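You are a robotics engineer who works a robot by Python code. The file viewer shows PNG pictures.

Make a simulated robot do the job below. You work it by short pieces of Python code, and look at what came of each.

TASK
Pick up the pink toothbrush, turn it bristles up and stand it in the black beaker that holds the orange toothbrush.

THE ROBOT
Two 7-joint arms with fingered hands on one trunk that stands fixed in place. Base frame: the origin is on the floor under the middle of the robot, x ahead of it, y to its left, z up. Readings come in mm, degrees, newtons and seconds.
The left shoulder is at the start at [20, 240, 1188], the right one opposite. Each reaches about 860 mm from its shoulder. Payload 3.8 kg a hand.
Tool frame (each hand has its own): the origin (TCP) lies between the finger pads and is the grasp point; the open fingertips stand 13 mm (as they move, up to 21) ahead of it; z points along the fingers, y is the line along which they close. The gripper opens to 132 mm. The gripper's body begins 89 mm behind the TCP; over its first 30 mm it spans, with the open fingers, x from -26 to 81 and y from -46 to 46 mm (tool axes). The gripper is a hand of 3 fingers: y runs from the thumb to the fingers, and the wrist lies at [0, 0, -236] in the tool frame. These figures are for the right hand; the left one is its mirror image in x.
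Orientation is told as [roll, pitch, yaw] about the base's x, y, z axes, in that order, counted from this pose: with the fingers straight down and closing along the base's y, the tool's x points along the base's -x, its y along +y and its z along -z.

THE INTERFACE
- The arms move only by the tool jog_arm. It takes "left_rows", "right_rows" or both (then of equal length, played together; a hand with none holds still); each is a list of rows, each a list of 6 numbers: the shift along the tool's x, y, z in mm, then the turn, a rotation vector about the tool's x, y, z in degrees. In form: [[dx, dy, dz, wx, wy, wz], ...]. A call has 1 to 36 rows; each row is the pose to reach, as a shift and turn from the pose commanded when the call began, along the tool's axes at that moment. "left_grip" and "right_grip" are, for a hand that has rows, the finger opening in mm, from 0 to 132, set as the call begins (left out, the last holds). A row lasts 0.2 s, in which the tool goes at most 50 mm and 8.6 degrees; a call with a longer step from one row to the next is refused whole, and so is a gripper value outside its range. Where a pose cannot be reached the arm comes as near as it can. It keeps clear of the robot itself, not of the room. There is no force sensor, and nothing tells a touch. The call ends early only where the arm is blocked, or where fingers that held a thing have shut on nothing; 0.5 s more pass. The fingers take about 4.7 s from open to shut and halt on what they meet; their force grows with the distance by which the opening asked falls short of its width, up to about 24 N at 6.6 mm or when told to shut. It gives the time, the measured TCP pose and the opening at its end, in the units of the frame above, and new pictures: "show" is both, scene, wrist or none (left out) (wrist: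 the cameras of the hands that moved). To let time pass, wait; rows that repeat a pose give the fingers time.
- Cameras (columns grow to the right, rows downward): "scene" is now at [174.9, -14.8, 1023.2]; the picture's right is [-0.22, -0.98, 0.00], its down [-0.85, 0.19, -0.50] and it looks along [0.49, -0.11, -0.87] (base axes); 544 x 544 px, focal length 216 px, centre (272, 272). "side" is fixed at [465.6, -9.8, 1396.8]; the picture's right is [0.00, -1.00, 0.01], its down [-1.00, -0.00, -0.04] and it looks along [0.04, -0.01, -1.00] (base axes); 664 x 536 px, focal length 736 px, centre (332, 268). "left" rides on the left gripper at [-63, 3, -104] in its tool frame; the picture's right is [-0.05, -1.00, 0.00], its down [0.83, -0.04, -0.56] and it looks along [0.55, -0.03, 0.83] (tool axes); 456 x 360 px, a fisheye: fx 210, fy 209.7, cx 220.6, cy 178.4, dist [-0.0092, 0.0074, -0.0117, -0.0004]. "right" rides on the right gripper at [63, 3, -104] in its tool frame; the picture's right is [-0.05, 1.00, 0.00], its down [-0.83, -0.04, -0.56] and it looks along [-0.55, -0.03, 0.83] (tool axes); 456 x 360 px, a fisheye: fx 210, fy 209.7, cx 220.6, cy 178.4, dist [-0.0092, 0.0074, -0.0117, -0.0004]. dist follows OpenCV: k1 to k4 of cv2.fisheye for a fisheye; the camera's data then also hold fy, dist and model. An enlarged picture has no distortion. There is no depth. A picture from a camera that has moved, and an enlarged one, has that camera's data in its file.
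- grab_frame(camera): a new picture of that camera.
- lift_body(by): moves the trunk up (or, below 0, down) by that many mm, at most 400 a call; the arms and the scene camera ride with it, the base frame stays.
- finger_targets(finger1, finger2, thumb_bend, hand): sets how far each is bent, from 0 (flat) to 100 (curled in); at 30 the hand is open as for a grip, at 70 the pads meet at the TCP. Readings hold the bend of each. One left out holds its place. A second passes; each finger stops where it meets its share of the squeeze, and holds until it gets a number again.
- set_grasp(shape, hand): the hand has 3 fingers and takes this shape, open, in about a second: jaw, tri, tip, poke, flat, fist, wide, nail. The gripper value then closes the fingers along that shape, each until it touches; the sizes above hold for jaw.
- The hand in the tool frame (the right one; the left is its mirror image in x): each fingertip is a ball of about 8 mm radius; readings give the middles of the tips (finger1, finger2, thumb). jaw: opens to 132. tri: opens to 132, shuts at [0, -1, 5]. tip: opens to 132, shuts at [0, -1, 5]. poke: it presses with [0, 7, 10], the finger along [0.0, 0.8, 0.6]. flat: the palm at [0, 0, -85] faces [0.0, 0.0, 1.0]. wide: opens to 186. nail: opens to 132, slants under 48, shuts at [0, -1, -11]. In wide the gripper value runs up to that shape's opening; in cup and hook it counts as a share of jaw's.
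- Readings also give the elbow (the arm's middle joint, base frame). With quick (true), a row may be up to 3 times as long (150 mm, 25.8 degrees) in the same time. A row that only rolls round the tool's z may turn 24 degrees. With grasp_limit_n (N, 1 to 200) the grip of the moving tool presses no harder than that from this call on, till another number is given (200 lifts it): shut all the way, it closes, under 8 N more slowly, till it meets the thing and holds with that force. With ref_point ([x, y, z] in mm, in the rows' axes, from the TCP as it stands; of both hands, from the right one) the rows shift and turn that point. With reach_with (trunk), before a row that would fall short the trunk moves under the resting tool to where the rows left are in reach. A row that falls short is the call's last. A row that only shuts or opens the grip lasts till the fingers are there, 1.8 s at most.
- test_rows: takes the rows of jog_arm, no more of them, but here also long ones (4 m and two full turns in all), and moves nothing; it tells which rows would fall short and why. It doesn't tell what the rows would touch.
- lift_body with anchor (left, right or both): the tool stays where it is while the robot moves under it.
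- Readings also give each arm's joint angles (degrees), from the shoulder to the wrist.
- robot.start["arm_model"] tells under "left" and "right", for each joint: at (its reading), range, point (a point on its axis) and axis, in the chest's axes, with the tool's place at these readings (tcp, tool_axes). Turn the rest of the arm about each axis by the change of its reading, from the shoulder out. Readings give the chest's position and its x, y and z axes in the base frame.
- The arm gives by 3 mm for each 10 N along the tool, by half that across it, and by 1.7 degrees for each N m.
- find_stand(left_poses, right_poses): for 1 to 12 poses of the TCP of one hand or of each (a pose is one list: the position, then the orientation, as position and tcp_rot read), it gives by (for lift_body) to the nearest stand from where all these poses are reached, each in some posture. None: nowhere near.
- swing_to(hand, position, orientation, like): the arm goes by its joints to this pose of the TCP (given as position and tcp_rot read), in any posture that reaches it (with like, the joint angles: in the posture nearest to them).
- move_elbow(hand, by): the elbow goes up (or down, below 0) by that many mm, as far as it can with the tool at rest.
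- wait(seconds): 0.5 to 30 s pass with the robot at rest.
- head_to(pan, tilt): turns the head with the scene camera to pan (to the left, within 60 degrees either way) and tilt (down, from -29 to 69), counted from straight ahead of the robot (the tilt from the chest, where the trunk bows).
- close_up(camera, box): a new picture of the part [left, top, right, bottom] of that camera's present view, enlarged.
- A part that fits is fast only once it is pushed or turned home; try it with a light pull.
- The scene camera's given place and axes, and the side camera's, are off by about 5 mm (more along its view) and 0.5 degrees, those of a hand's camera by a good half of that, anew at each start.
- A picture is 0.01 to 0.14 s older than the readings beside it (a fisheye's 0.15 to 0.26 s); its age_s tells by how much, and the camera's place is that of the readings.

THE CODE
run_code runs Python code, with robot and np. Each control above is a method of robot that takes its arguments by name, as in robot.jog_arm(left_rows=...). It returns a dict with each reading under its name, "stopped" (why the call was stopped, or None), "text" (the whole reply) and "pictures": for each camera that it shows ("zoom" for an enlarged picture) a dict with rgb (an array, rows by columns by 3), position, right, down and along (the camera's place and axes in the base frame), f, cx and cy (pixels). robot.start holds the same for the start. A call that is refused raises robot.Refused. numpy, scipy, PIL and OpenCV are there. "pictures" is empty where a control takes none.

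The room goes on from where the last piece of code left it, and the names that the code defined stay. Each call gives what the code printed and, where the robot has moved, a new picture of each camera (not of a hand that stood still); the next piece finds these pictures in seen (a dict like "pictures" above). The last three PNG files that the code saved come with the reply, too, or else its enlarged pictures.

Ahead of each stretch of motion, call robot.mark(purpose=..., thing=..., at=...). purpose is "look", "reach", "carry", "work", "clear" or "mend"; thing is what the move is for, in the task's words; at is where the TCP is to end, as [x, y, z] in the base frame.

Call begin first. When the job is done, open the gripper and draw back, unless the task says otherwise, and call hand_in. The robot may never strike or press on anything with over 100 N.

Request:
begin()

```text
The code runs in /workdir/runs/start0.
time: 0.0
left_position: [495.3, 207.0, 807.6]
left_tcp_rot: [0.1, -0.1, 0.0]
left_finger_gap: 132.0
left_shape: jaw
left_bend: [30.0, 30.0, 30.0]
left_fingertips: [[-11.7, 74.3, 4.9], [12.0, 74.5, 4.7], [-0.3, -75.2, 4.6]]
left_joint angles: [57.9, 44.0, -52.0, 84.7, -114.2, 89.7, -44.3]
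left_elbow: [270.5, 400.5, 1055.3]
right_position: [486.8, -141.6, 880.5]
right_tcp_rot: [0.0, 0.0, 0.1]
right_finger_gap: 132.0
right_shape: jaw
right_bend: [30.0, 30.0, 30.0]
right_fingertips: [[11.8, 74.2, 4.8], [-12.3, 74.0, 5.1], [-0.1, -75.1, 3.8]]
right_joint angles: [65.9, 40.4, -51.7, 90.0, 69.8, -98.1, -34.1]
right_elbow: [295.6, -372.2, 1084.7]
trunk travel left (down, up): [-482.0, 0.0]
chest position: [-17.3, -0.9, 1184.3]
chest axes: [[0.9927, 0.0, -0.1209], [0.0, 1.0, 0.0], [0.1209, 0.0, 0.9927]]
head pan, tilt: [-12.5, 60.1]
at 0 s; pictures: scene, right, left, side
```

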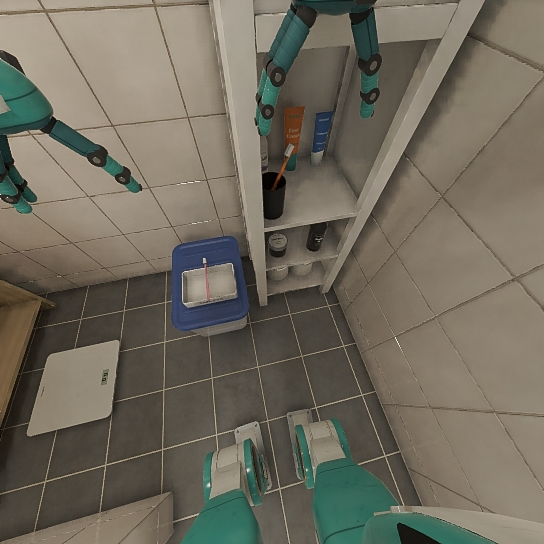

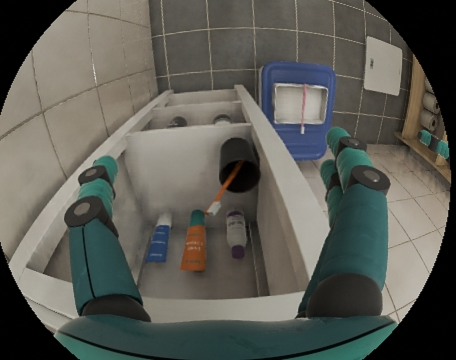

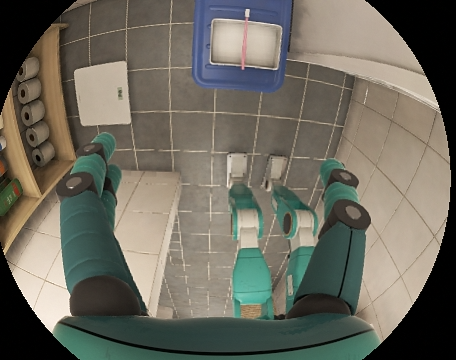

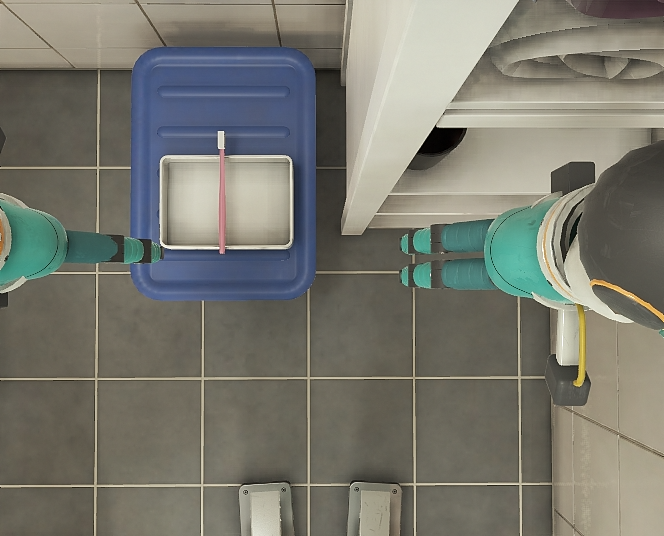

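```python
from PIL import Image
import pickle
print(robot.start.keys())
print(robot.start["arm_model"])
P0=robot.start["pictures"]
for k,v in P0.items():
    print(k,{a:(b if a!='rgb' else b.shape) for a,b in v.items()})
def save(p,n): Image.fromarray(p['rgb']).save(n)
z1=robot.close_up(camera="side",box=[150,110,310,270]); 
print(z1['text'])
z1=z1['pictures']['zoom']; save(z1,'z1.png')
print({a:(b if a!='rgb' else b.shape) for a,b in z1.items()})
z2=robot.close_up(camera="scene",box=[165,235,255,325])['pictures']['zoom']; save(z2,'z2.png')
z3=robot.close_up(camera="scene",box=[235,100,365,230])['pictures']['zoom']; save(z3,'z3.png')
```

```text
dict_keys(['stopped', 'text', 'time', 'left_position', 'left_tcp_rot', 'left_finger_gap', 'left_shape', 'left_bend', 'left_fingertips', 'left_joint angles', 'left_elbow', 'right_position', 'right_tcp_rot', 'right_finger_gap', 'right_shape', 'right_bend', 'right_fingertips', 'right_joint angles', 'right_elbow', 'trunk travel left (down, up)', 'chest position', 'chest axes', 'head pan, tilt', 'pictures', 'arm_model'])
{'left': {'at': [57.93, 43.96, -52.03, 84.73, -114.21, 89.74, -44.34], 'range': [[-66.0, 170.0], [-23.0, 147.0], [-147.0, 147.0], [2.0, 144.0], [-164.0, 164.0], [-115.0, 115.0], [-172.0, 172.0]], 'point': [[20.0, 173.9, 0.0], [37.3, 240.1, 9.1], [110.5, 295.2, -21.8], [299.8, 401.2, -90.7], [386.5, 352.0, -92.8], [527.0, 207.2, -76.5], [533.7, 207.2, -131.1]], 'axis': [[0.0, -0.9553, -0.2955], [0.5309, -0.2504, 0.8096], [-0.7566, -0.5704, 0.3197], [-0.1837, -0.2838, -0.9411], [-0.6944, 0.7152, -0.0801], [0.7099, 0.699, 0.0864], [-0.1209, 0.0001, 0.9927]], 'slides': [False, False, False, False, False, False, False], 'tcp': [555.6, 207.2, -311.2], 'tool_axes': [[-0.9927, -0.0001, -0.1209], [-0.0001, 1.0, -0.0001], [0.1209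, -0.0001, -0.9927]]}, 'right': {'at': [65.92, 40.37, -51.7, 90.02, 69.79, -98.09, -34.14], 'range': [[-66.0, 170.0], [-23.0, 147.0], [-147.0, 147.0], [2.0, 144.0], [-164.0, 164.0], [-115.0, 115.0], [-172.0, 172.0]], 'point': [[20.0, -173.9, 0.0], [38.6, -239.3, 11.5], [119.8, -286.4, -11.9], [325.0, -372.1, -60.4], [400.8, -308.4, -47.8], [509.0, -142.6, -5.9], [515.6, -142.6, -60.5]], 'axis': [[0.0, -0.9553, 0.2955], [-0.408, -0.2698, -0.8722], [0.8393, -0.4868, -0.242], [0.0975, -0.3032, 0.9479], [0.5346, 0.8193, 0.2071], [0.8214, -0.5614, 0.1004], [0.1213, 0.0, -0.9926]], 'slides': [False, False, False, False, False, False, False], 'tcp': [537.6, -142.6, -240.5], 'tool_axes': [[-0.9926, 0.0002, -0.1213], [0.0002, 1.0, 0.0], [0.1213, 0.0, -0.9926]]}}
scene {'position': array([ 174.9,  -14.8, 1023.2]), 'right': array([-0.2165, -0.9763,  0.    ]), 'down': array([-0.8461,  0.1876, -0.4989]), 'along': array([ 0.4871, -0.108 , -0.8666]), 'f': 215.5, 'cx': 272.0, 'cy': 272.0, 'age_s': 0.026, 'rgb': (544, 544, 3)}
right {'position': array([ 424.1, -141. ,  984.5]), 'right': array([5.280e-02, 9.986e-01, 4.000e-04]), 'down': array([ 0.8308, -0.0441,  0.5547]), 'along': array([ 0.554 , -0.0289, -0.8321]), 'f': 210.0, 'cx': 220.6, 'cy': 178.4, 'fy': 209.7, 'dist': array([-0.0092,  0.0074, -0.0117, -0.0004]), 'model': 'fisheye', 'age_s': 0.204, 'rgb': (360, 456, 3)}
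left {'position': array([558.6, 211.2, 911.7]), 'right': array([ 5.210e-02, -9.986e-01,  3.000e-04]), 'down': array([-0.8302, -0.0432,  0.5558]), 'along': array([-0.555 , -0.0292, -0.8313]), 'f': 210.0, 'cx': 220.6, 'cy': 178.4, 'fy': 209.7, 'dist': array([-0.0092,  0.0074, -0.0117, -0.0004]), 'model': 'fisheye', 'age_s': 0.228, 'rgb': (360, 456, 3)}
side {'position': array([ 465.6,   -9.8, 1396.8]), 'right': array([ 0.    , -0.9999,  0.0108]), 'down': array([-9.993e-01, -4.000e-04, -3.650e-02]), 'along': array([ 0.0365, -0.0108, -0.9993]), 'f': 736.3, 'cx': 332.0, 'cy': 268.0, 'age_s': 0.079, 'rgb': (536, 664, 3)}
3.35 times; it has an f, cx and cy of its own
{'position': array([ 465.6,   -9.8, 1396.8]), 'right': array([ 0.    , -0.9999,  0.0108]), 'down': array([-9.993e-01, -4.000e-04, -3.650e-02]), 'along': array([ 0.0365, -0.0108, -0.9993]), 'f': 2466.7, 'cx': 673.7, 'cy': 529.3, 'age_s': 0.079, 'rgb': (536, 664, 3)}
at 0 s; pictures: z1.png, z2.png, z3.png
```

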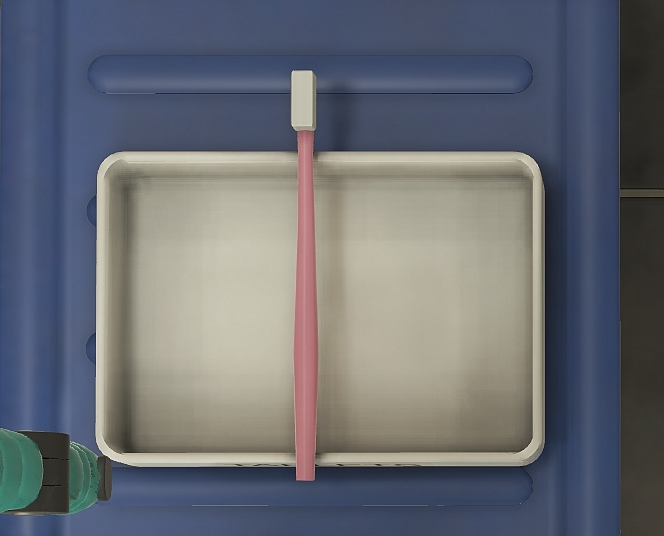

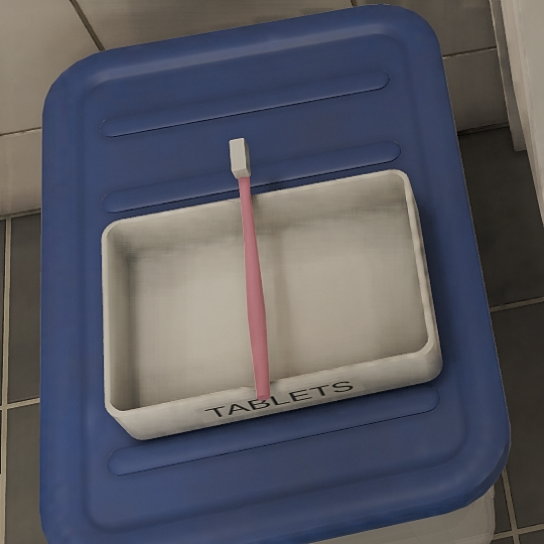

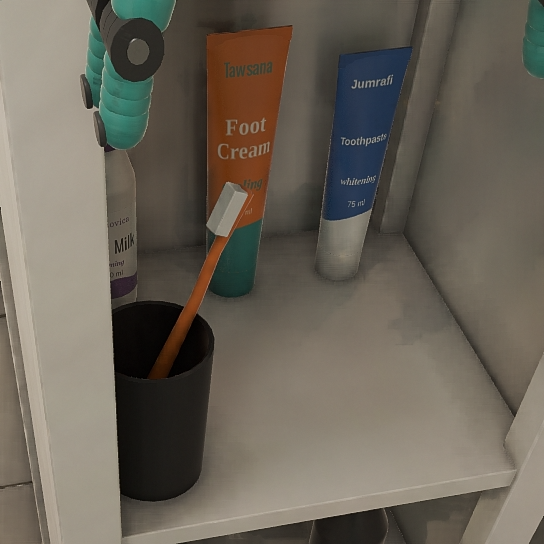

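```python
z4=robot.close_up(camera="right",box=[180,120,290,230])['pictures']['zoom']; save(z4,'z4.png')
z5=robot.close_up(camera="right",box=[255,60,345,150])['pictures']['zoom']; save(z5,'z5.png')
z6=robot.close_up(camera="left",box=[195,0,295,90])['pictures']['zoom']; save(z6,'z6.png')
for z in (z2,z3,z4,z5,z6): print({a:(b if a!='rgb' else b.shape) for a,b in z.items()})
```

```text
{'position': array([ 174.9,  -14.8, 1023.2]), 'right': array([-0.2165, -0.9763,  0.    ]), 'down': array([-0.8461,  0.1876, -0.4989]), 'along': array([ 0.4871, -0.108 , -0.8666]), 'f': 1302.4, 'cx': 646.8, 'cy': 223.6, 'age_s': 0.026, 'rgb': (544, 544, 3)}
{'position': array([ 174.9,  -14.8, 1023.2]), 'right': array([-0.2165, -0.9763,  0.    ]), 'down': array([-0.8461,  0.1876, -0.4989]), 'along': array([ 0.4871, -0.108 , -0.8666]), 'f': 901.6, 'cx': 154.8, 'cy': 719.8, 'age_s': 0.026, 'rgb': (544, 544, 3)}
{'position': array([ 424.1, -141. ,  984.5]), 'right': array([5.280e-02, 9.986e-01, 4.000e-04]), 'down': array([ 0.8308, -0.0441,  0.5547]), 'along': array([ 0.554 , -0.0289, -0.8321]), 'f': 816.0, 'cx': 165.8, 'cy': 242.8, 'age_s': 0.204, 'rgb': (456, 456, 3)}
{'position': array([ 424.1, -141. ,  984.5]), 'right': array([5.280e-02, 9.986e-01, 4.000e-04]), 'down': array([ 0.8308, -0.0441,  0.5547]), 'along': array([ 0.554 , -0.0289, -0.8321]), 'f': 741.5, 'cx': -123.6, 'cy': 555.0, 'age_s': 0.204, 'rgb': (456, 456, 3)}
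{'position': array([558.6, 211.2, 911.7]), 'right': array([ 5.210e-02, -9.986e-01,  3.000e-04]), 'down': array([-0.8302, -0.0432,  0.5558]), 'along': array([-0.555 , -0.0292, -0.8313]), 'f': 577.9, 'cx': 126.7, 'cy': 716.8, 'age_s': 0.228, 'rgb': (456, 456, 3)}
at 0 s; pictures: z4.png, z5.png, z6.png
```

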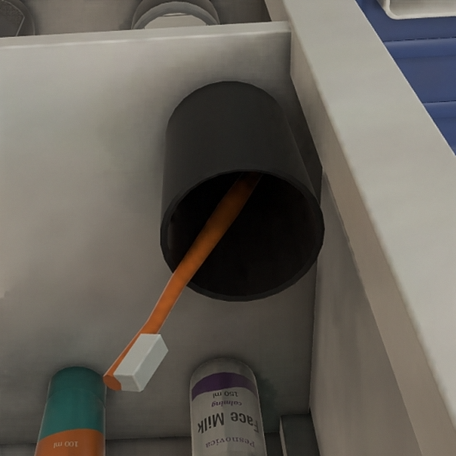

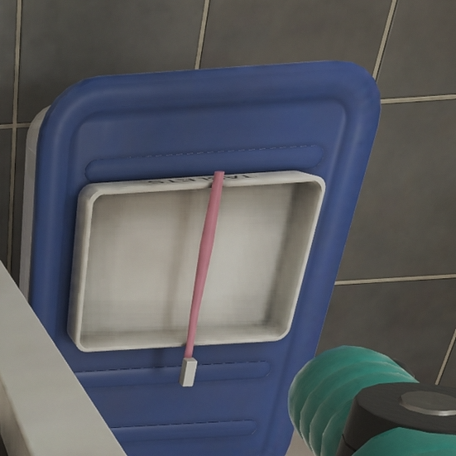

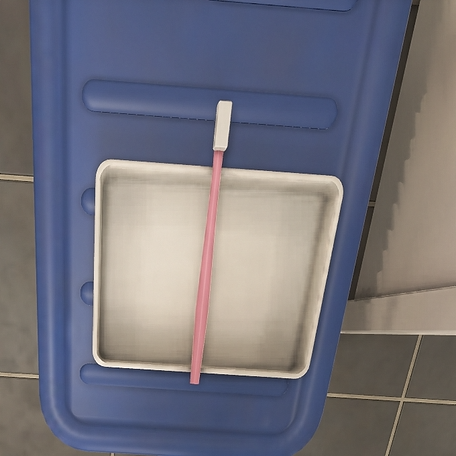

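```python
import cv2
from scipy.spatial.transform import Rotation as Rot, Slerp
np.set_printoptions(precision=1,suppress=True)
def ray(p,u,v):
    if p.get('model')=='fisheye':
        K=np.array([[p['f'],0,p['cx']],[0,p['fy'],p['cy']],[0,0,1.]])
        x,y=cv2.fisheye.undistortPoints(np.array([[[u,v]]],float),K,np.array(p['dist'],float))[0,0]
    else:
        x=(u-p['cx'])/p['f']; y=(v-p['cy'])/p['f']
    d=np.array(p['along'])+x*np.array(p['right'])+y*np.array(p['down'])
    return np.array(p['position'],float),d/np.linalg.norm(d)
def tri(*obs):
    A=np.zeros((3,3));b=np.zeros(3);rs=[ray(*o) for o in obs]
    for o,d in rs:
        M=np.eye(3)-np.outer(d,d);A+=M;b+=M@o
    X=np.linalg.solve(A,b)
    return X,np.array([np.linalg.norm(np.cross(X-o,d)) for o,d in rs])
def onplane(p,u,v,val,ax=2):
    o,d=ray(p,u,v);return o+d*(val-o[ax])/d[ax]
def proj(p,X):
    X=np.atleast_2d(X)-p['position'];c=np.stack([X@p['right'],X@p['down'],X@p['along']],1)
    if p.get('model')=='fisheye':
        r=np.hypot(c[:,0],c[:,1]);th=np.arctan2(r,c[:,2]);k=p['dist']
        td=th*(1+k[0]*th**2+k[1]*th**4+k[2]*th**6+k[3]*th**8)
        return np.stack([p['cx']+p['f']*td*c[:,0]/r,p['cy']+p['fy']*td*c[:,1]/r],1)
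    return np.stack([p['cx']+p['f']*c[:,0]/c[:,2],p['cy']+p['f']*c[:,1]/c[:,2]],1)
print('tail',tri((z1,305,480),(z2,263,399),(z5,219,172),(z6,195,383)))
print('headtip',tri((z1,302,71),(z2,236,139),(z5,187,386),(z6,225,101)))
print('neck',tri((z1,304,131),(z2,242,177),(z5,189,357),(z6,219,151)))
print('tray far left',tri((z1,104,158),(z2,106,226),(z5,285,336),(z6,101,165)))
print('tray far right',tri((z1,536,158),(z2,404,173),(z5,79,348),(z6,339,180)))
print('tray near right',tri((z1,538,459),(z2,436,348),(z5,86,187),(z6,303,374)))
print('tray near left',tri((z1,103,459),(z2,110,414),(z5,323,179),(z6,97,361)))
print('orange head', tri((z3,229,208),(z4,142,362)))
print('beaker rim centre', tri((z3,157,340),(z4,242,236)))
```

```text
tail (array([522.2, 145.6, 281.9]), array([6.4, 2.4, 4.3, 1.9]))
headtip (array([706.4, 146.4, 295.8]), array([5.2, 2.5, 4.1, 1.9]))
neck (array([680.5, 146.2, 288.3]), array([5.5, 2.4, 4.4, 1.9]))
tray far left (array([669.5, 239. , 276.7]), array([6.3, 2.3, 5.1, 1.8]))
tray far right (array([671.6,  43. , 271.9]), array([5.7, 1.4, 4.5, 1.5]))
tray near right (array([533.5,  39.7, 271. ]), array([5.3, 4.2, 8.9, 1.5]))
tray near left (array([533.6, 238.2, 276.9]), array([4.8, 2.5, 4.9, 0.7]))
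orange head (array([ 652.4, -162.9,  729.9]), array([0.1, 0.1]))
beaker rim centre (array([ 633. , -117.1,  667. ]), array([0.7, 0.7]))
at 0 s; pictures: none, as the robot has not moved
```

```python
z7=robot.close_up(camera="side",box=[330,0,664,270])['pictures']['zoom']; save(z7,'z7.png')
z8=robot.close_up(camera="scene",box=[200,0,500,300])['pictures']['zoom']; save(z8,'z8.png')
Image.fromarray(P0['right']['rgb']).resize((1368,1080),Image.LANCZOS).save('r3.png')
```

```text
at 0 s; pictures: z7.png, z8.png, r3.png
```

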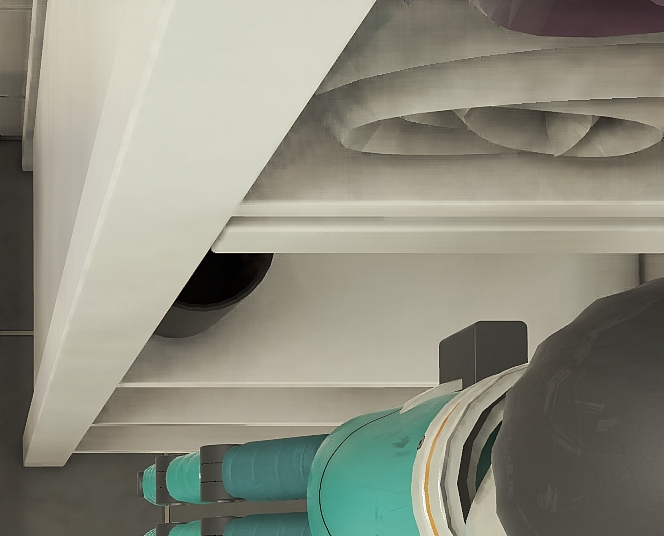

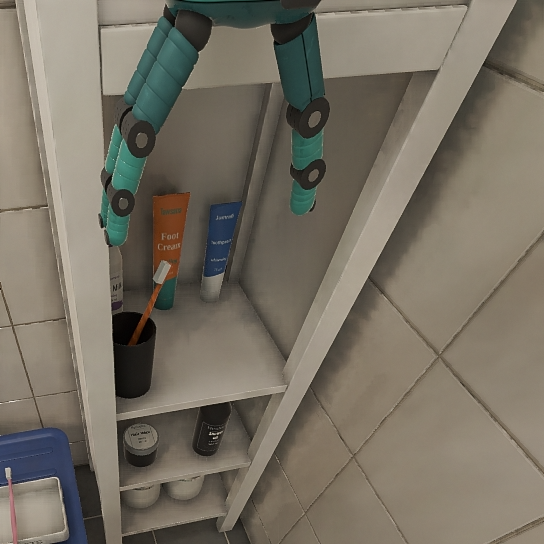

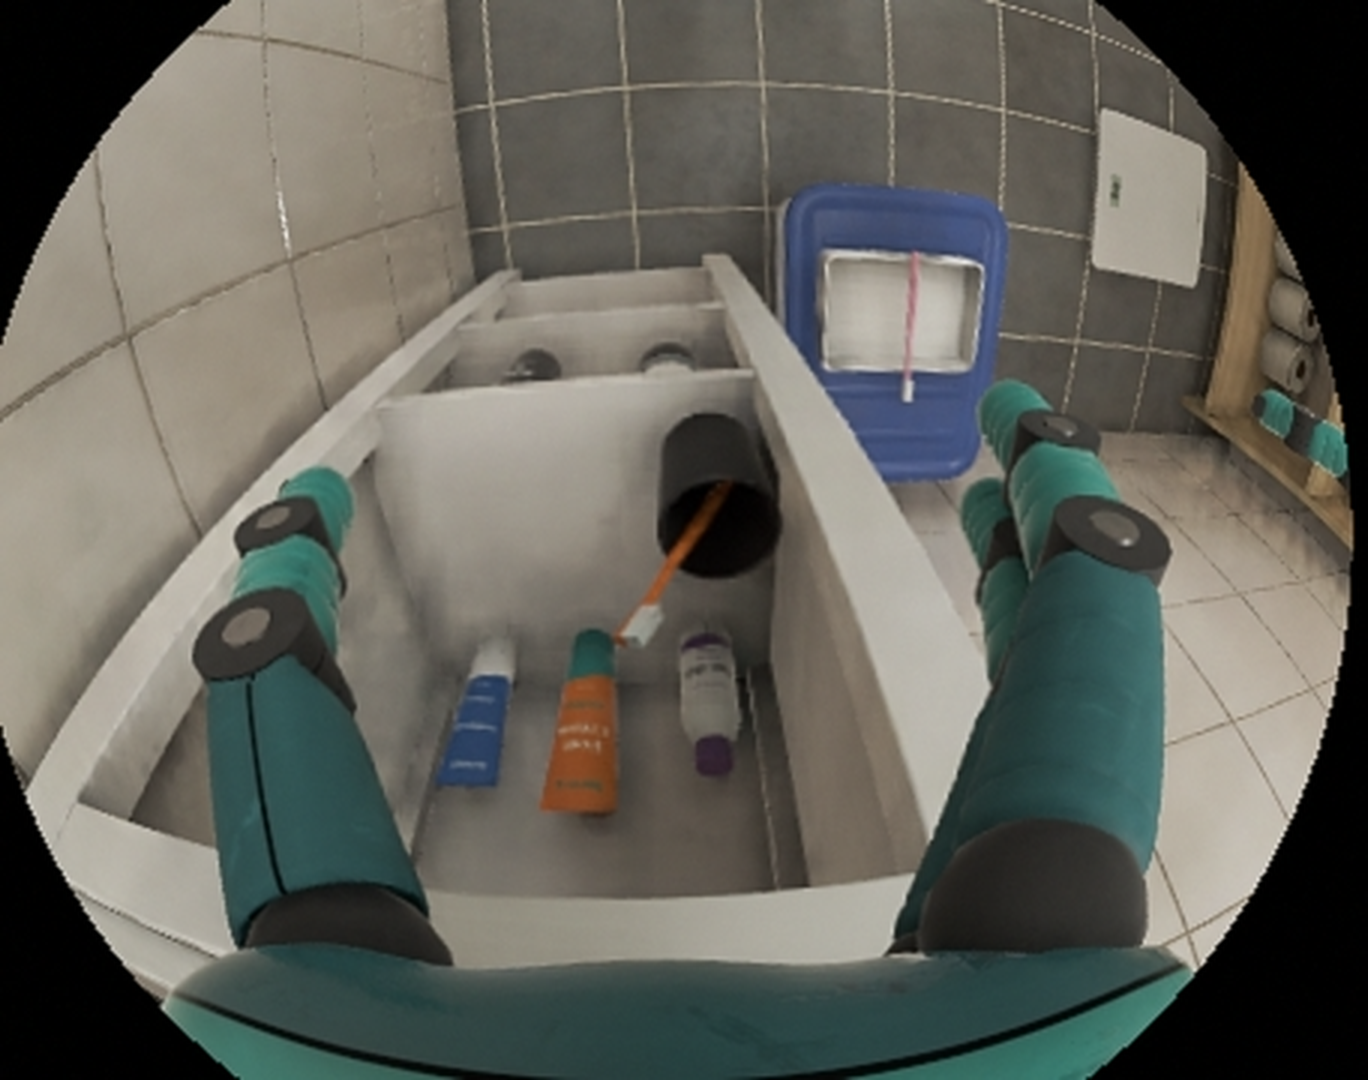

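```python
R0=P0['right'];S0=P0['scene'];D0=P0['side']
print('shelf front right',tri((z8,286,385),(R0,383/3,408/3)))
print('shelf front left',tri((z7,121,383),(z4,291,32)))
print('rail lower right',tri((z8,440,69),(R0,78/3,803/3)))
print('post foot L',tri((z7,24,466),(R0,728/3,256/3),(S0,259,306)), onplane(z7,24,466,0))
print('post foot R',tri((z7,65,466),(R0,703/3,256/3),(S0,267,305)), onplane(z7,65,466,0))
for x in (565,575,585):
    print(x,'post right edge side',onplane(z7,375,0,x,0),onplane(z7,212,250,x,0),onplane(z7,120,385,x,0))
    print(' post left edge side',onplane(z7,172,0,x,0),onplane(z7,90,250,x,0))
    print(' post right edge scene',onplane(z8,101,27,x,0),onplane(z8,116,414,x,0))
    print(' rail scene',onplane(z8,103,95,x,0),onplane(z8,101,27,x,0),onplane(z8,440,69,x,0),onplane(z8,466,7,x,0))
    print(' rail side',onplane(z7,400,252,x,0),onplane(z7,400,226,x,0))
# rim fit
rim3=[(213,330),(214,345),(205,362),(185,374),(155,379),(125,376),(150,301),(180,305),(203,316),(120,305)]
rim4=[(160,232),(167,205),(195,181),(240,171),(285,180),(313,202),(324,232),(316,263),(285,291),(240,302),(200,294),(170,268)]
from scipy.optimize import least_squares
def f(q):
    return [np.linalg.norm(onplane(p,u,v,q[2])[:2]-q[:2])-q[3] for p,L in((z3,rim3),(z4,rim4)) for u,v in L]
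s=least_squares(f,[633,-117,667,36]);print(s.x,s.fun)
for u,v in [(273,255),(262,283),(235,303),(200,310),(175,305)]: 
    X=onplane(z7,u,v,s.x[2]);print(X,np.linalg.norm(X[:2]-s.x[:2]))
print('orange tip',tri((z3,249,193),(z4,110,384)))
print('foot cream base',tri((z3,231,296),(z4,75,367)))
print('wall right', onplane(D0,552,420,0), 'back wall',onplane(D0,100,69,0))
print('feet',onplane(D0,265,483,0), 'tub',onplane(S0,172,492,0),onplane(S0,172,492,400))
```

```text
shelf front right (array([ 577.1, -362.3,  562. ]), array([0.3, 0.3]))
shelf front left (array([580. , -83.6, 554.8]), array([3.7, 3.7]))
rail lower right (array([ 573.5, -365.5,  920.3]), array([2., 2.]))
post foot L (array([578.8, -41.4, -24.4]), array([3.8, 5.9, 5.5])) [579.9 -43.2   0. ]
post foot R (array([579.1, -81.8, -32.8]), array([4.2, 5.4, 4. ])) [579.9 -82.5   0. ]
565 post right edge side [ 565.   -75.3 1152.6] [565.  -75.9 967.3] [565.  -74.7 675. ]
 post left edge side [ 565.   -40.8 1152.2] [565.  -39.7 966.9]
 post right edge scene [565.  -81.3 953.3] [565.  -78.9 575.3]
 rail scene [565.  -80.6 920.8] [565.  -81.3 953.3] [ 565.  -357.7  920.5] [ 565.  -354.6  952.4]
 rail side [ 565.  -132.3  965.3] [ 565.  -123.5  996.8]
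575 post right edge side [ 575.   -81.9 1128. ] [575.  -82.5 924.1] [575.  -81.3 602.4]
 post left edge side [ 575.   -44.  1127.6] [575.  -42.7 923.7]
 post right edge scene [575.  -83.  951.5] [575.  -80.5 563.8]
 rail scene [575.  -82.3 918.2] [575.  -83.  951.5] [ 575.  -366.4  917.9] [ 575.  -363.3  950.6]
 rail side [ 575.  -144.7  921.9] [ 575.  -134.9  956.6]
585 post right edge side [ 585.   -88.5 1103.4] [585.  -89.2 880.9] [585.  -87.8 529.8]
 post left edge side [ 585.   -47.1 1103. ] [585.  -45.7 880.4]
 post right edge scene [585.  -84.7 949.7] [585.  -82.2 552.4]
 rail scene [585.  -84.  915.6] [585.  -84.7 949.7] [ 585.  -375.2  915.2] [ 585.  -372.   948.8]
 rail side [ 585.  -157.   878.5] [ 585.  -146.4  916.3]
[ 637.3 -116.4  664.4   37.5] [-0.1 -0.4 -0.2 -0.7 -1.5 -0.2 -1.4 -1.3 -0.   0.8  1.1  2.4  1.3 -0.8
 -0.9  0.1  1.   1.2  0.4 -0.4 -0.3 -0.1]
[ 632.6 -153.3  664.4] 37.26191461655651
[ 618.3 -147.7  664.4] 36.57197313819759
[ 608.1 -133.9  664.4] 34.00406862212716
[ 604.6 -116.2  664.4] 32.70442547806314
[ 607.1 -103.6  664.4] 32.7819299456377
orange tip (array([ 663.6, -177.4,  730.3]), array([0.3, 0.3]))
foot cream base (array([ 811.6, -222.5,  557.1]), array([2.9, 2.9]))
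wall right [ 229.3 -440.8    0. ] back wall [896.9 418.4  -0. ]
feet [112.9 100.8   0. ] tub [-30.5 384.2   0. ] [ 49.8 228.2 400. ]
at 0 s; pictures: none, as the robot has not moved
```

```python
B=np.diag([-1.,1,-1])
def R_of(rpy): return Rot.from_euler('xyz',rpy,degrees=True).as_matrix()@B
def rpy_of(R): return Rot.from_matrix(R@B).as_euler('xyz',degrees=True)
def fs(hand,*poses):
    try:
        r=robot.find_stand(**{hand+'_poses':[list(map(float,p)) for p in poses]}); return r['text']
    except Exception as e: return 'ERR '+str(e)
for h in('left','right'):
    for p in ([640,146,283,0,0,0],[640,146,283,0,-15,0],[640,146,283,20,0,0],[640,146,283,0,10,0],[640,146,283,0,0,180],[621,-125,692,0,-89,27],[621,-125,800,0,-89,27],[621,-125,800,0,-89,10]):
        print(h,p,fs(h,p))
```

```text
left [640, 146, 283, 0, 0, 0] by: -400.0
left [640, 146, 283, 0, -15, 0] by: -400.0
left [640, 146, 283, 20, 0, 0] by: -400.0
left [640, 146, 283, 0, 10, 0] by: None
left [640, 146, 283, 0, 0, 180] by: -400.0
left [621, -125, 692, 0, -89, 27] by: -400.0
left [621, -125, 800, 0, -89, 27] by: -400.0
left [621, -125, 800, 0, -89, 10] by: -300.0
right [640, 146, 283, 0, 0, 0] by: None
right [640, 146, 283, 0, -15, 0] by: None
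right [640, 146, 283, 20, 0, 0] by: None
right [640, 146, 283, 0, 10, 0] by: None
right [640, 146, 283, 0, 0, 180] by: None
right [621, -125, 692, 0, -89, 27] by: -100.0
right [621, -125, 800, 0, -89, 27] by: -100.0
right [621, -125, 800, 0, -89, 10] by: -100.0
at 0 s; pictures: scene, side
```

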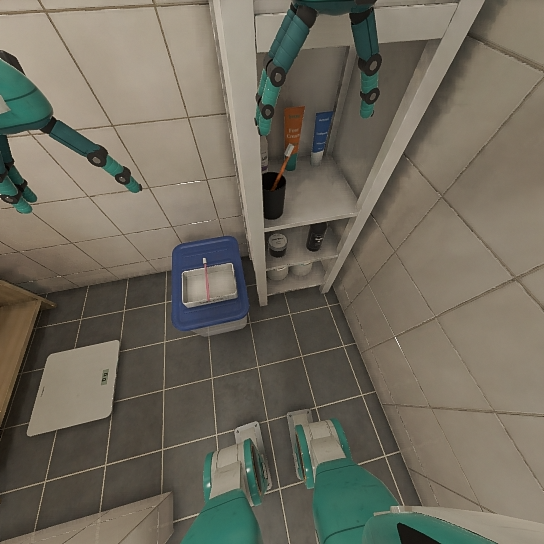

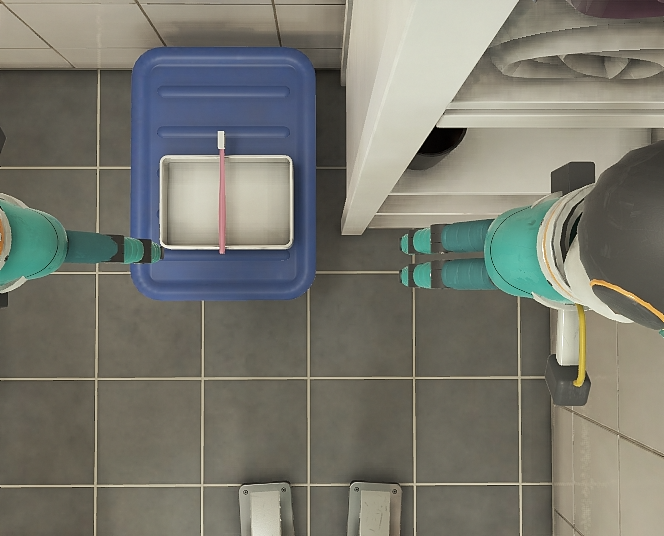

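```python
import time
print(tri((z8,440,357),(R0,290/3,258/3)), tri((z8,357,455),(R0,290/3,258/3)))
print('scene floor-wall', onplane(S0,340,305,0),onplane(S0,400,450,0),onplane(S0,420,500,0))
print('right floor-wall', onplane(R0,447/3,0,0),onplane(R0,470/3,250/3,0))
AM=robot.start['arm_model']
def fk(h,q,cp,ca):
    m=AM[h];R=np.eye(3);t=np.zeros(3);pts=[]
    for i in range(7):
        a=np.array(m['axis'][i]);p=np.array(m['point'][i])
        pts.append(R@p+t)
        Ri=Rot.from_rotvec(a/np.linalg.norm(a)*np.radians(q[i]-m['at'][i])).as_matrix()
        t=R@(p-Ri@p)+t;R=R@Ri
    C=np.array(ca).T
    return C@(R@np.array(m['tcp'])+t)+cp, C@R@np.array(m['tool_axes']).T, np.array([C@p+cp for p in pts])
st=robot.start
for h in('left','right'): print(fk(h,st[h+'_joint angles'],np.array(st['chest position']),st['chest axes']))
t=time.time()
r=robot.test_rows(right_rows=[[100,-100,200,0,0,0]]);print(r,time.time()-t)
r=robot.test_rows(left_rows=[[-145,-60,520,0,0,0]]);print(r,time.time()-t)
print(robot.find_stand(left_poses=[[640,146,283,0,0,0]]),time.time()-t)
```

```text
(array([ 413.7, -322. ,  762.7]), array([39., 39.])) (array([ 449.5, -442.9,  517.8]), array([0.4, 0.4]))
scene floor-wall [ 488.7 -435.1    0. ] [ -97.5 -441.3    0. ] [-233.6 -440.4    0. ]
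right floor-wall [ 101.4 -445.     0. ] [ 526.4 -447.     0. ]
(array([496.8, 206.8, 808.1]), array([[-1., -0.,  0.],
       [-0.,  1., -0.],
       [-0., -0., -1.]]), array([[   2.6,  173. , 1181.9],
       [  20.8,  239.2, 1188.8],
       [  89.7,  294.4, 1149.3],
       [ 269.2,  400.5, 1058. ],
       [ 355.1,  351.5, 1045.4],
       [ 496.7,  206.8, 1044.6],
       [ 496.8,  206.8,  989.5]]))
(array([ 487.3, -143.9,  880.4]), array([[-1.,  0., -0.],
       [ 0.,  1., -0.],
       [ 0., -0., -1.]]), array([[   2.6, -174.8, 1181.9],
       [  22.4, -240.2, 1191. ],
       [ 100.2, -287.4, 1158. ],
       [ 297.9, -373.2, 1085. ],
       [ 374.8, -309.5, 1088.3],
       [ 487.4, -143.8, 1116.7],
       [ 487.3, -143.9, 1061.7]]))
{'stopped': None, 'text': 'every row is in reach\nright fingertips at the last pose, as now bent (base frame): [[375.0, -169.0, 675.0], [399.0, -169.0, 675.0], [387.0, -318.0, 676.0]]', 'every row is in reach': '', 'right fingertips at the last pose, as now bent (base frame)': [[375.0, -169.0, 675.0], [399.0, -169.0, 675.0], [387.0, -318.0, 676.0]], 'pictures': {}} 0.16329169273376465
{'stopped': None, 'text': 'left hand would fall short: row 1 (row 1: the arm is stretched; short by 351.0 mm and 0.0 degrees; the last pose is in reach with the trunk moved by -400.0 mm; with reach_with the robot looks for a place from which the rows are in reach)\nleft fingertips at the last pose, as now bent (base frame): [[653.0, 221.0, 282.0], [629.0, 221.0, 282.0], [641.0, 72.0, 283.0]]', 'left hand would fall short': 'row 1 (row 1: the arm is stretched; short by 351.0 mm and 0.0 degrees; the last pose is in reach with the trunk moved by -400.0 mm; with reach_with the robot looks for a place from which the rows are in reach)', 'left fingertips at the last pose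, as now bent (base frame)': [[653.0, 221.0, 282.0], [629.0, 221.0, 282.0], [641.0, 72.0, 283.0]], 'pictures': {}} 0.8052875995635986
{'stopped': None, 'text': 'by: -400.0', 'by': -400.0, 'pictures': {}} 0.9576234817504883
at 0 s; pictures: scene, side
```

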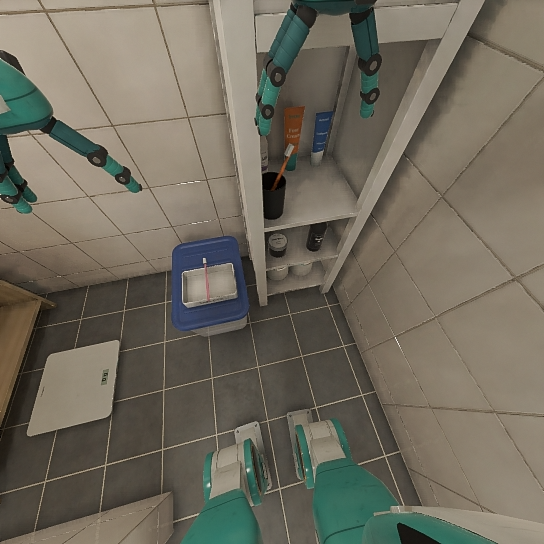

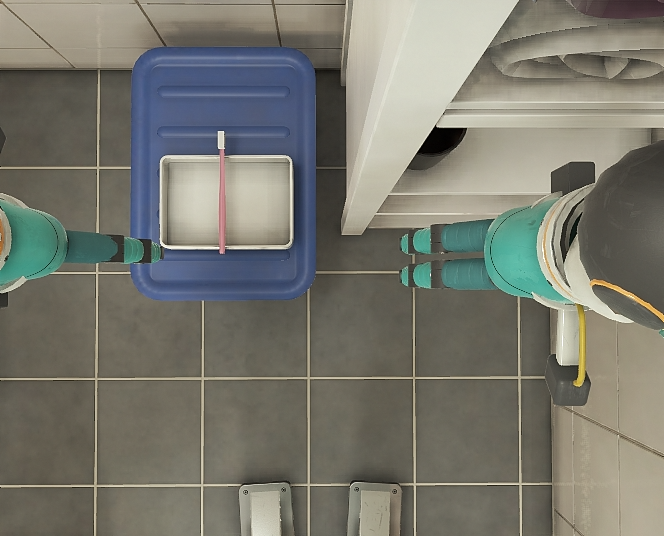

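```python
from functools import lru_cache
@lru_cache(None)
def byw(x,z,pitch):
    R=R_of([0,pitch,0]);p=np.array([x,240,z])+236*R[:,2]
    r=robot.find_stand(left_poses=[[float(p[0]),float(p[1]),float(p[2]),0,pitch,0]]).get('by')
    return -999 if r in (None,'None') else r
t=time.time()
for x,pitch in((150,-10),(400,-30),(560,-50)):
    print(x,[(z,byw(x,z,pitch)) for z in range(0,1000,100)],time.time()-t)
```

```text
150 [(0, -999), (100, -999), (200, -999), (300, -999), (400, -300.0), (500, -200.0), (600, -100.0), (700, -100.0), (800, 0.0), (900, 0.0)] 1.3863699436187744
400 [(0, -999), (100, -999), (200, -999), (300, -400.0), (400, -400.0), (500, -300.0), (600, -200.0), (700, -100.0), (800, -100.0), (900, 0.0)] 2.755678415298462
560 [(0, -999), (100, -999), (200, -999), (300, -999), (400, -400.0), (500, -400.0), (600, -400.0), (700, -300.0), (800, -200.0), (900, -200.0)] 4.151647329330444
at 0 s; pictures: scene, side
```

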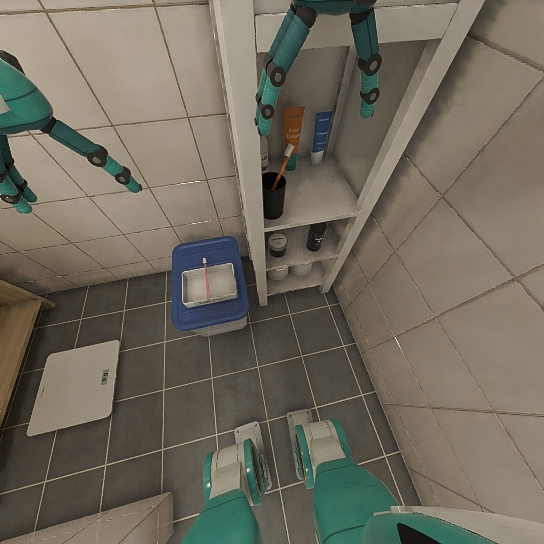

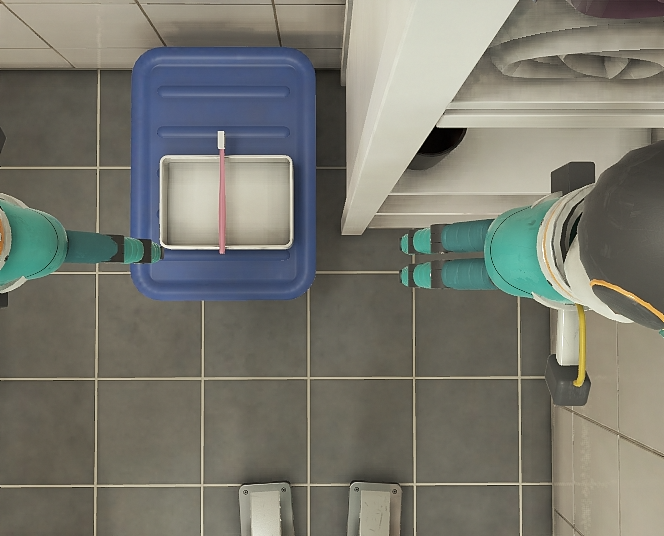

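```python
def bound(level,c,ang):
    d=np.array([np.sin(np.radians(ang)),-np.cos(np.radians(ang))]);lo,hi=380,760
    for i in range(7):
        m=(lo+hi)/2;w=np.array(c)+m*d
        if byw(round(w[0],1),round(w[1],1),-ang)>=level: lo=m
        else: hi=m
    return np.array(c)+lo*d
for level,c in((0,(20,1188)),(-200,(60,988)),(-400,(130,788))):
    pts=np.array([bound(level,c,a) for a in (25,40,55,70,85)])
    s=least_squares(lambda q:np.linalg.norm(pts-q[:2],axis=1)-q[2],[c[0],c[1],560])
    print(level,pts.tolist(),s.x,s.fun)
```

```text
0 [[232.03550600771655, 733.2883899727058], [342.49859604741835, 803.6611395539003], [430.9839397206176, 900.2259473244985], [491.46140708492993, 1016.4020812158246], [519.809558683218, 1144.2723296933234]] [  20.  1188.   501.7] [ 0. -0.  0. -0.  0.]
-200 [[284.58198565314353, 506.38237754505525], [405.3979046425013, 576.3708062677866], [502.5980889298959, 678.0894817340754], [567.7276691683861, 803.2022413093496], [595.2989948027364, 941.167406357938]] [ 97.  968.8 499.1] [-0.   0.1 -0.  -0.   0. ]
-400 [[393.4760725539673, 222.9737390193386], [530.7379004139518, 310.41916749301214], [638.2582449799354, 432.1137455078118], [707.4704808673403, 577.8179337968976], [736.2778670417732, 734.9575596871674]] [146.7 758.4 589.8] [-0.2  0.3  0.2 -0.6  0.3]
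at 0 s; pictures: scene, side
```

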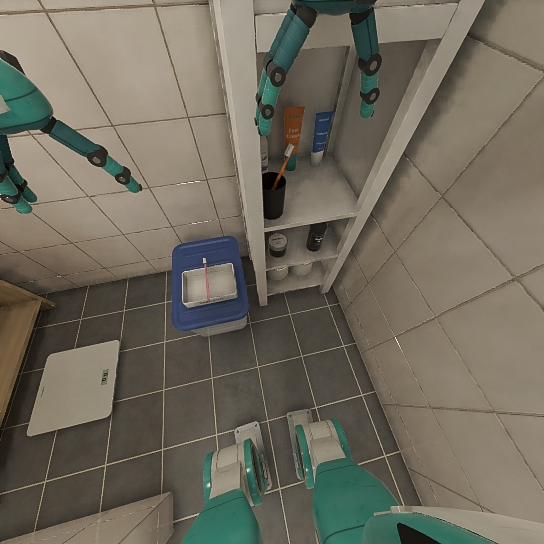

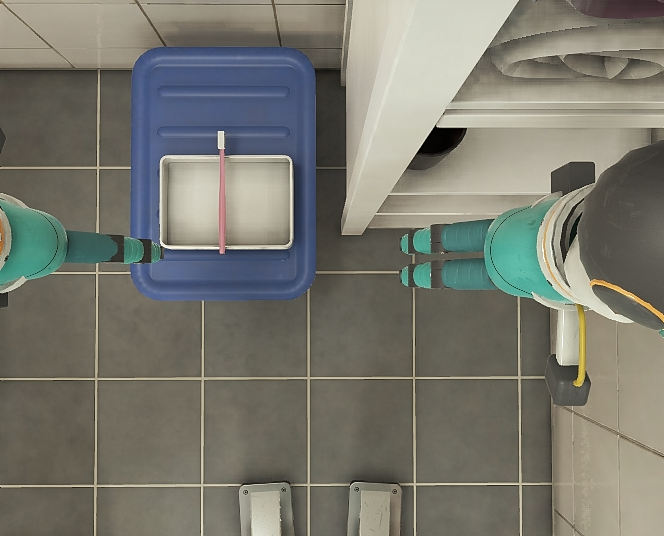

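```python
z9=robot.close_up(camera="right",box=[198,132,268,222])['pictures']['zoom']
g=(255*(z9['rgb']/255.)**0.55).astype(np.uint8);Image.fromarray(g).resize((912,912),Image.LANCZOS).save('z9.png')
z10=robot.close_up(camera="scene",box=[240,135,330,225])['pictures']['zoom']
g=(255*(z10['rgb']/255.)**0.55).astype(np.uint8);Image.fromarray(g).resize((1088,1088),Image.LANCZOS).save('z10.png')
def plane(p,a,b):
    o,d1=ray(p,*a);_,d2=ray(p,*b);n=np.cross(d1,d2);n/=np.linalg.norm(n);return n,n@o
n1,c1=plane(z3,(158,375),(220,243));n2,c2=plane(z4,(248,180),(150,330))
for z in(566,600,664,690,720):
    print(np.linalg.solve(np.array([n1,n2,[0,0,1]]),[c1,c2,z]))
def chest(pitch,sh):
    C=Rot.from_euler('y',pitch,degrees=True).as_matrix();return np.array([sh[0],-1,sh[1]])-C@np.array([37.3,0,9.1]),C.T
CH0=(np.array(st['chest position']),np.array(st['chest axes']));CH4=chest(26,(147,758))
def ik(h,p,R,ch,q0,elb=None,w=0.02):
    rg=np.array(AM[h]['range'])
    def f(q):
        P,Q,pts=fk(h,q,*ch)
        e=[*(P-p),*(200*Rot.from_matrix(Q@R.T).as_rotvec()),*(w*(q-q0))]
        if elb is not None: e+=list(0.03*(pts[3]-elb))
        return e
    s=least_squares(f,np.clip(q0,rg[:,0]+1,rg[:,1]-1),bounds=(rg[:,0],rg[:,1]))
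    return s.x,np.linalg.norm(s.fun[:6]),fk(h,s.x,*ch)[2][3]
qr=np.array(st['right_joint angles']);ql=np.array(st['left_joint angles'])
for p,o in(([440,-270,620],[0,-30,0]),([400,-270,600],[0,-20,0]),([460,-270,640],[0,-40,0]),([350,-280,600],[0,0,0])):
    q,e,el=ik('right',np.array(p),R_of(o),CH0,qr,elb=np.array([60,-290,870]));print(p,o,q,e,el)
    print('   low',ik('right',np.array(p)-[0,0,400],R_of(o),CH4,q))
    path=[fk('right',qr+(q-qr)*s,*CH0) for s in np.linspace(0,1,11)]
    print('   elbow y',np.array([a[2][3][1] for a in path]),'\n   tcp x',np.array([a[0][0] for a in path]),'\n   tcp y',np.array([a[0][1] for a in path]))
```

```text
[-312.5  464.   566. ]
[-170.   366.5  600. ]
[ 98.1 183.1 664. ]
[207.1 108.6 690. ]
[332.8  22.6 720. ]
[440, -270, 620] [0, -30, 0] [  5.8  12.8  -7.3  90.7   7.1 -58.1 -79.4] 0.05290770350077096 [  28.3 -310.2  865.7]
   low (array([  2.1,  13.7,  -4.5, 114.5,   4.4, -59.7, -78.2]), np.float64(0.002525697130563144), array([  28.4, -317.4,  458. ]))
   elbow y [-373.2 -369.8 -366.  -361.9 -357.1 -351.6 -345.3 -338.1 -329.9 -320.6
 -310.2] 
   tcp x [487.3 494.4 500.7 506.1 510.2 511.9 510.2 503.6 490.7 469.9 440. ] 
   tcp y [-143.9 -129.4 -119.3 -114.8 -116.7 -125.7 -142.  -165.3 -195.2 -230.5
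 -270. ]
[400, -270, 600] [0, -20, 0] [  5.5  13.1  -7.8  90.6   9.2 -67.4 -79.9] 0.057446431411743624 [  26.3 -311.6  865.9]
   low (array([  1.8,  14.2,  -5. , 114.3,   6.6, -68.8, -78.4]), np.float64(0.002522983769293101), array([  26.7, -320.3,  459.3]))
   elbow y [-373.2 -369.9 -366.4 -362.4 -357.8 -352.4 -346.3 -339.2 -331.1 -321.9
 -311.6] 
   tcp x [487.3 491.2 494.  495.7 495.6 493.1 487.  476.1 458.8 433.8 400. ] 
   tcp y [-143.9 -132.4 -124.9 -122.3 -125.4 -134.7 -150.5 -172.5 -200.3 -233.2
 -270. ]
[460, -270, 640] [0, -40, 0] [  3.6  13.   -7.9  92.3   4.2 -47.7 -77.5] 0.06574462323178856 [  15.2 -311.3  865.3]
   low (array([ -0.1,  13.3,  -4.8, 115.2,   1.3, -48.4, -76.8]), np.float64(0.002434040982824003), array([  15.4, -315.8,  462.3]))
   elbow y [-373.2 -370.2 -366.8 -362.9 -358.4 -353.1 -346.9 -339.7 -331.4 -322.
 -311.3] 
   tcp x [487.3 496.2 504.4 511.9 518.1 522.1 522.6 518.2 507.1 488.1 460. ] 
   tcp y [-143.9 -126.7 -114.3 -108.  -109.  -117.8 -134.7 -159.4 -191.1 -228.5
 -270. ]
[350, -280, 600] [0, 0, 0] [ 10.1  12.6  -4.4  87.6  12.6 -89.4 -83.2] 0.020680663904655054 [  54.  -308.7  868.2]
   low (array([  6.5,  14. ,  -1.6, 113.4,  11.8, -92.8, -81.3]), np.float64(0.003029986969171302), array([  53.8, -319.2,  450.9]))
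   elbow y [-373.2 -369.1 -364.7 -360.  -354.8 -349.1 -342.6 -335.5 -327.5 -318.6
 -308.7] 
   tcp x [487.3 488.8 488.9 487.4 483.4 476.1 464.5 447.3 423.3 391.2 350. ] 
   tcp y [-143.9 -138.  -135.9 -138.1 -145.2 -157.1 -174.  -195.4 -220.8 -249.3
 -280. ]
at 0 s; pictures: z9.png, z10.png
```

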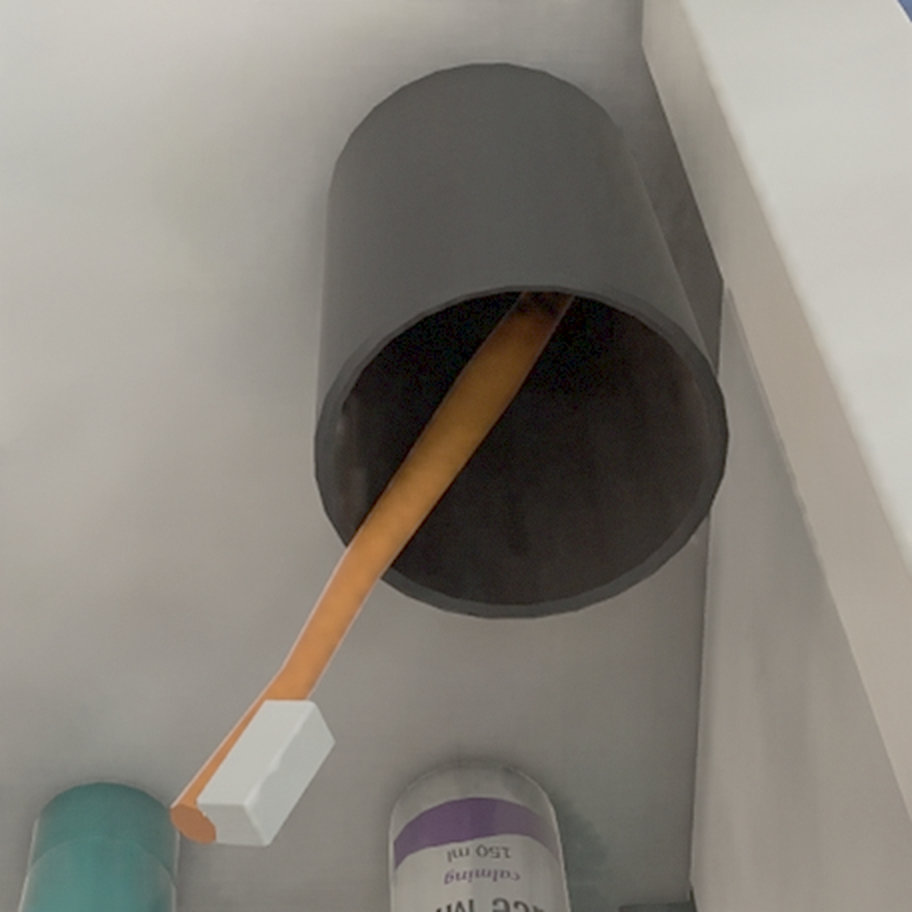

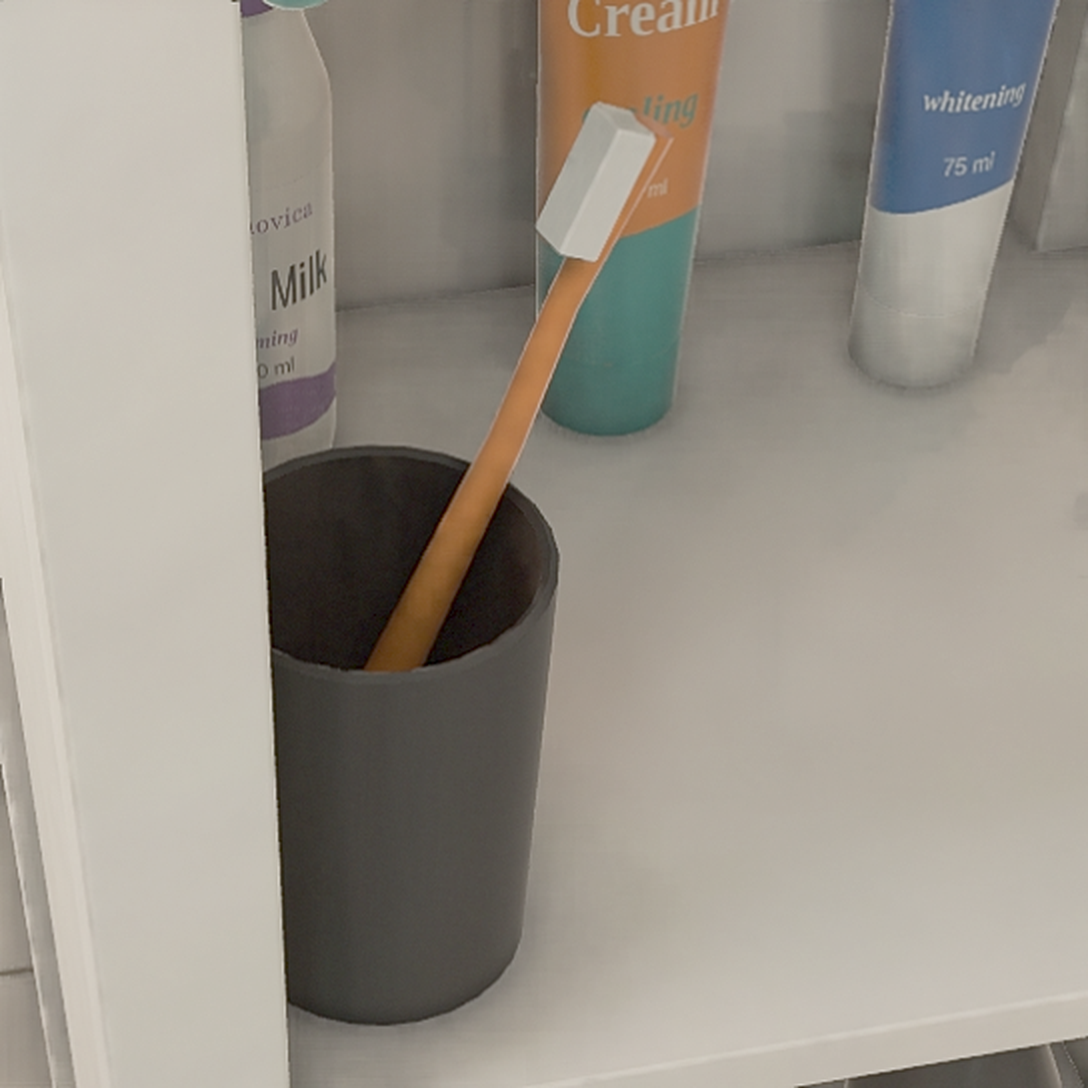

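```python
print('orange at rim',onplane(z9,365/2,563/2,666),onplane(z10,492/2,470/2,666))
p=np.array([420,-275,610.]);o=[0,-25,0]
q,e,el=ik('right',p,R_of(o),CH0,qr,elb=np.array([60,-290,870]));print(q,e,el)
robot.mark(purpose="clear",thing="the shelf opening in front of the black beaker",at=p.tolist())
r=robot.swing_to(hand="right",position=p.tolist(),orientation=o,like=q.tolist());print(r['text'])
```

```text
orange at rim [ 658.  -146.1  666. ] [ 657.4 -144.9  666. ]
[  5.4  12.8  -6.5  90.8   8.5 -62.9 -80.9] 0.05639150531453155 [  26.1 -310.5  865.6]
time: 2.6
left_position: [495.4, 207.0, 807.9]
left_tcp_rot: [0.1, -0.1, 0.0]
left_finger_gap: 132.0
left_shape: jaw
left_bend: [30.0, 30.0, 30.0]
left_fingertips: [[-11.7, 74.3, 4.9], [12.0, 74.5, 4.7], [-0.3, -75.2, 4.6]]
left_joint angles: [58.0, 44.1, -52.0, 84.9, -114.2, 89.8, -44.2]
left_elbow: [269.0, 401.4, 1056.2]
right_position: [420.9, -274.5, 610.3]
right_tcp_rot: [0.1, -25.1, 0.1]
right_finger_gap: 132.0
right_shape: jaw
right_bend: [30.0, 30.0, 30.0]
right_fingertips: [[11.8, 74.2, 4.8], [-12.3, 74.0, 5.1], [-0.1, -75.1, 3.8]]
right_joint angles: [5.4, 11.8, -5.1, 91.0, 8.3, -63.0, -82.4]
right_elbow: [26.3, -304.3, 860.7]
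trunk travel left (down, up): [-482.0, 0.0]
chest position: [-16.9, -0.9, 1183.9]
chest axes: [[0.9924, 0.0, -0.1233], [0.0, 1.0, 0.0], [0.1233, 0.0, 0.9924]]
head pan, tilt: [-12.5, 60.1]
at 3 s; pictures: scene, right, side
```

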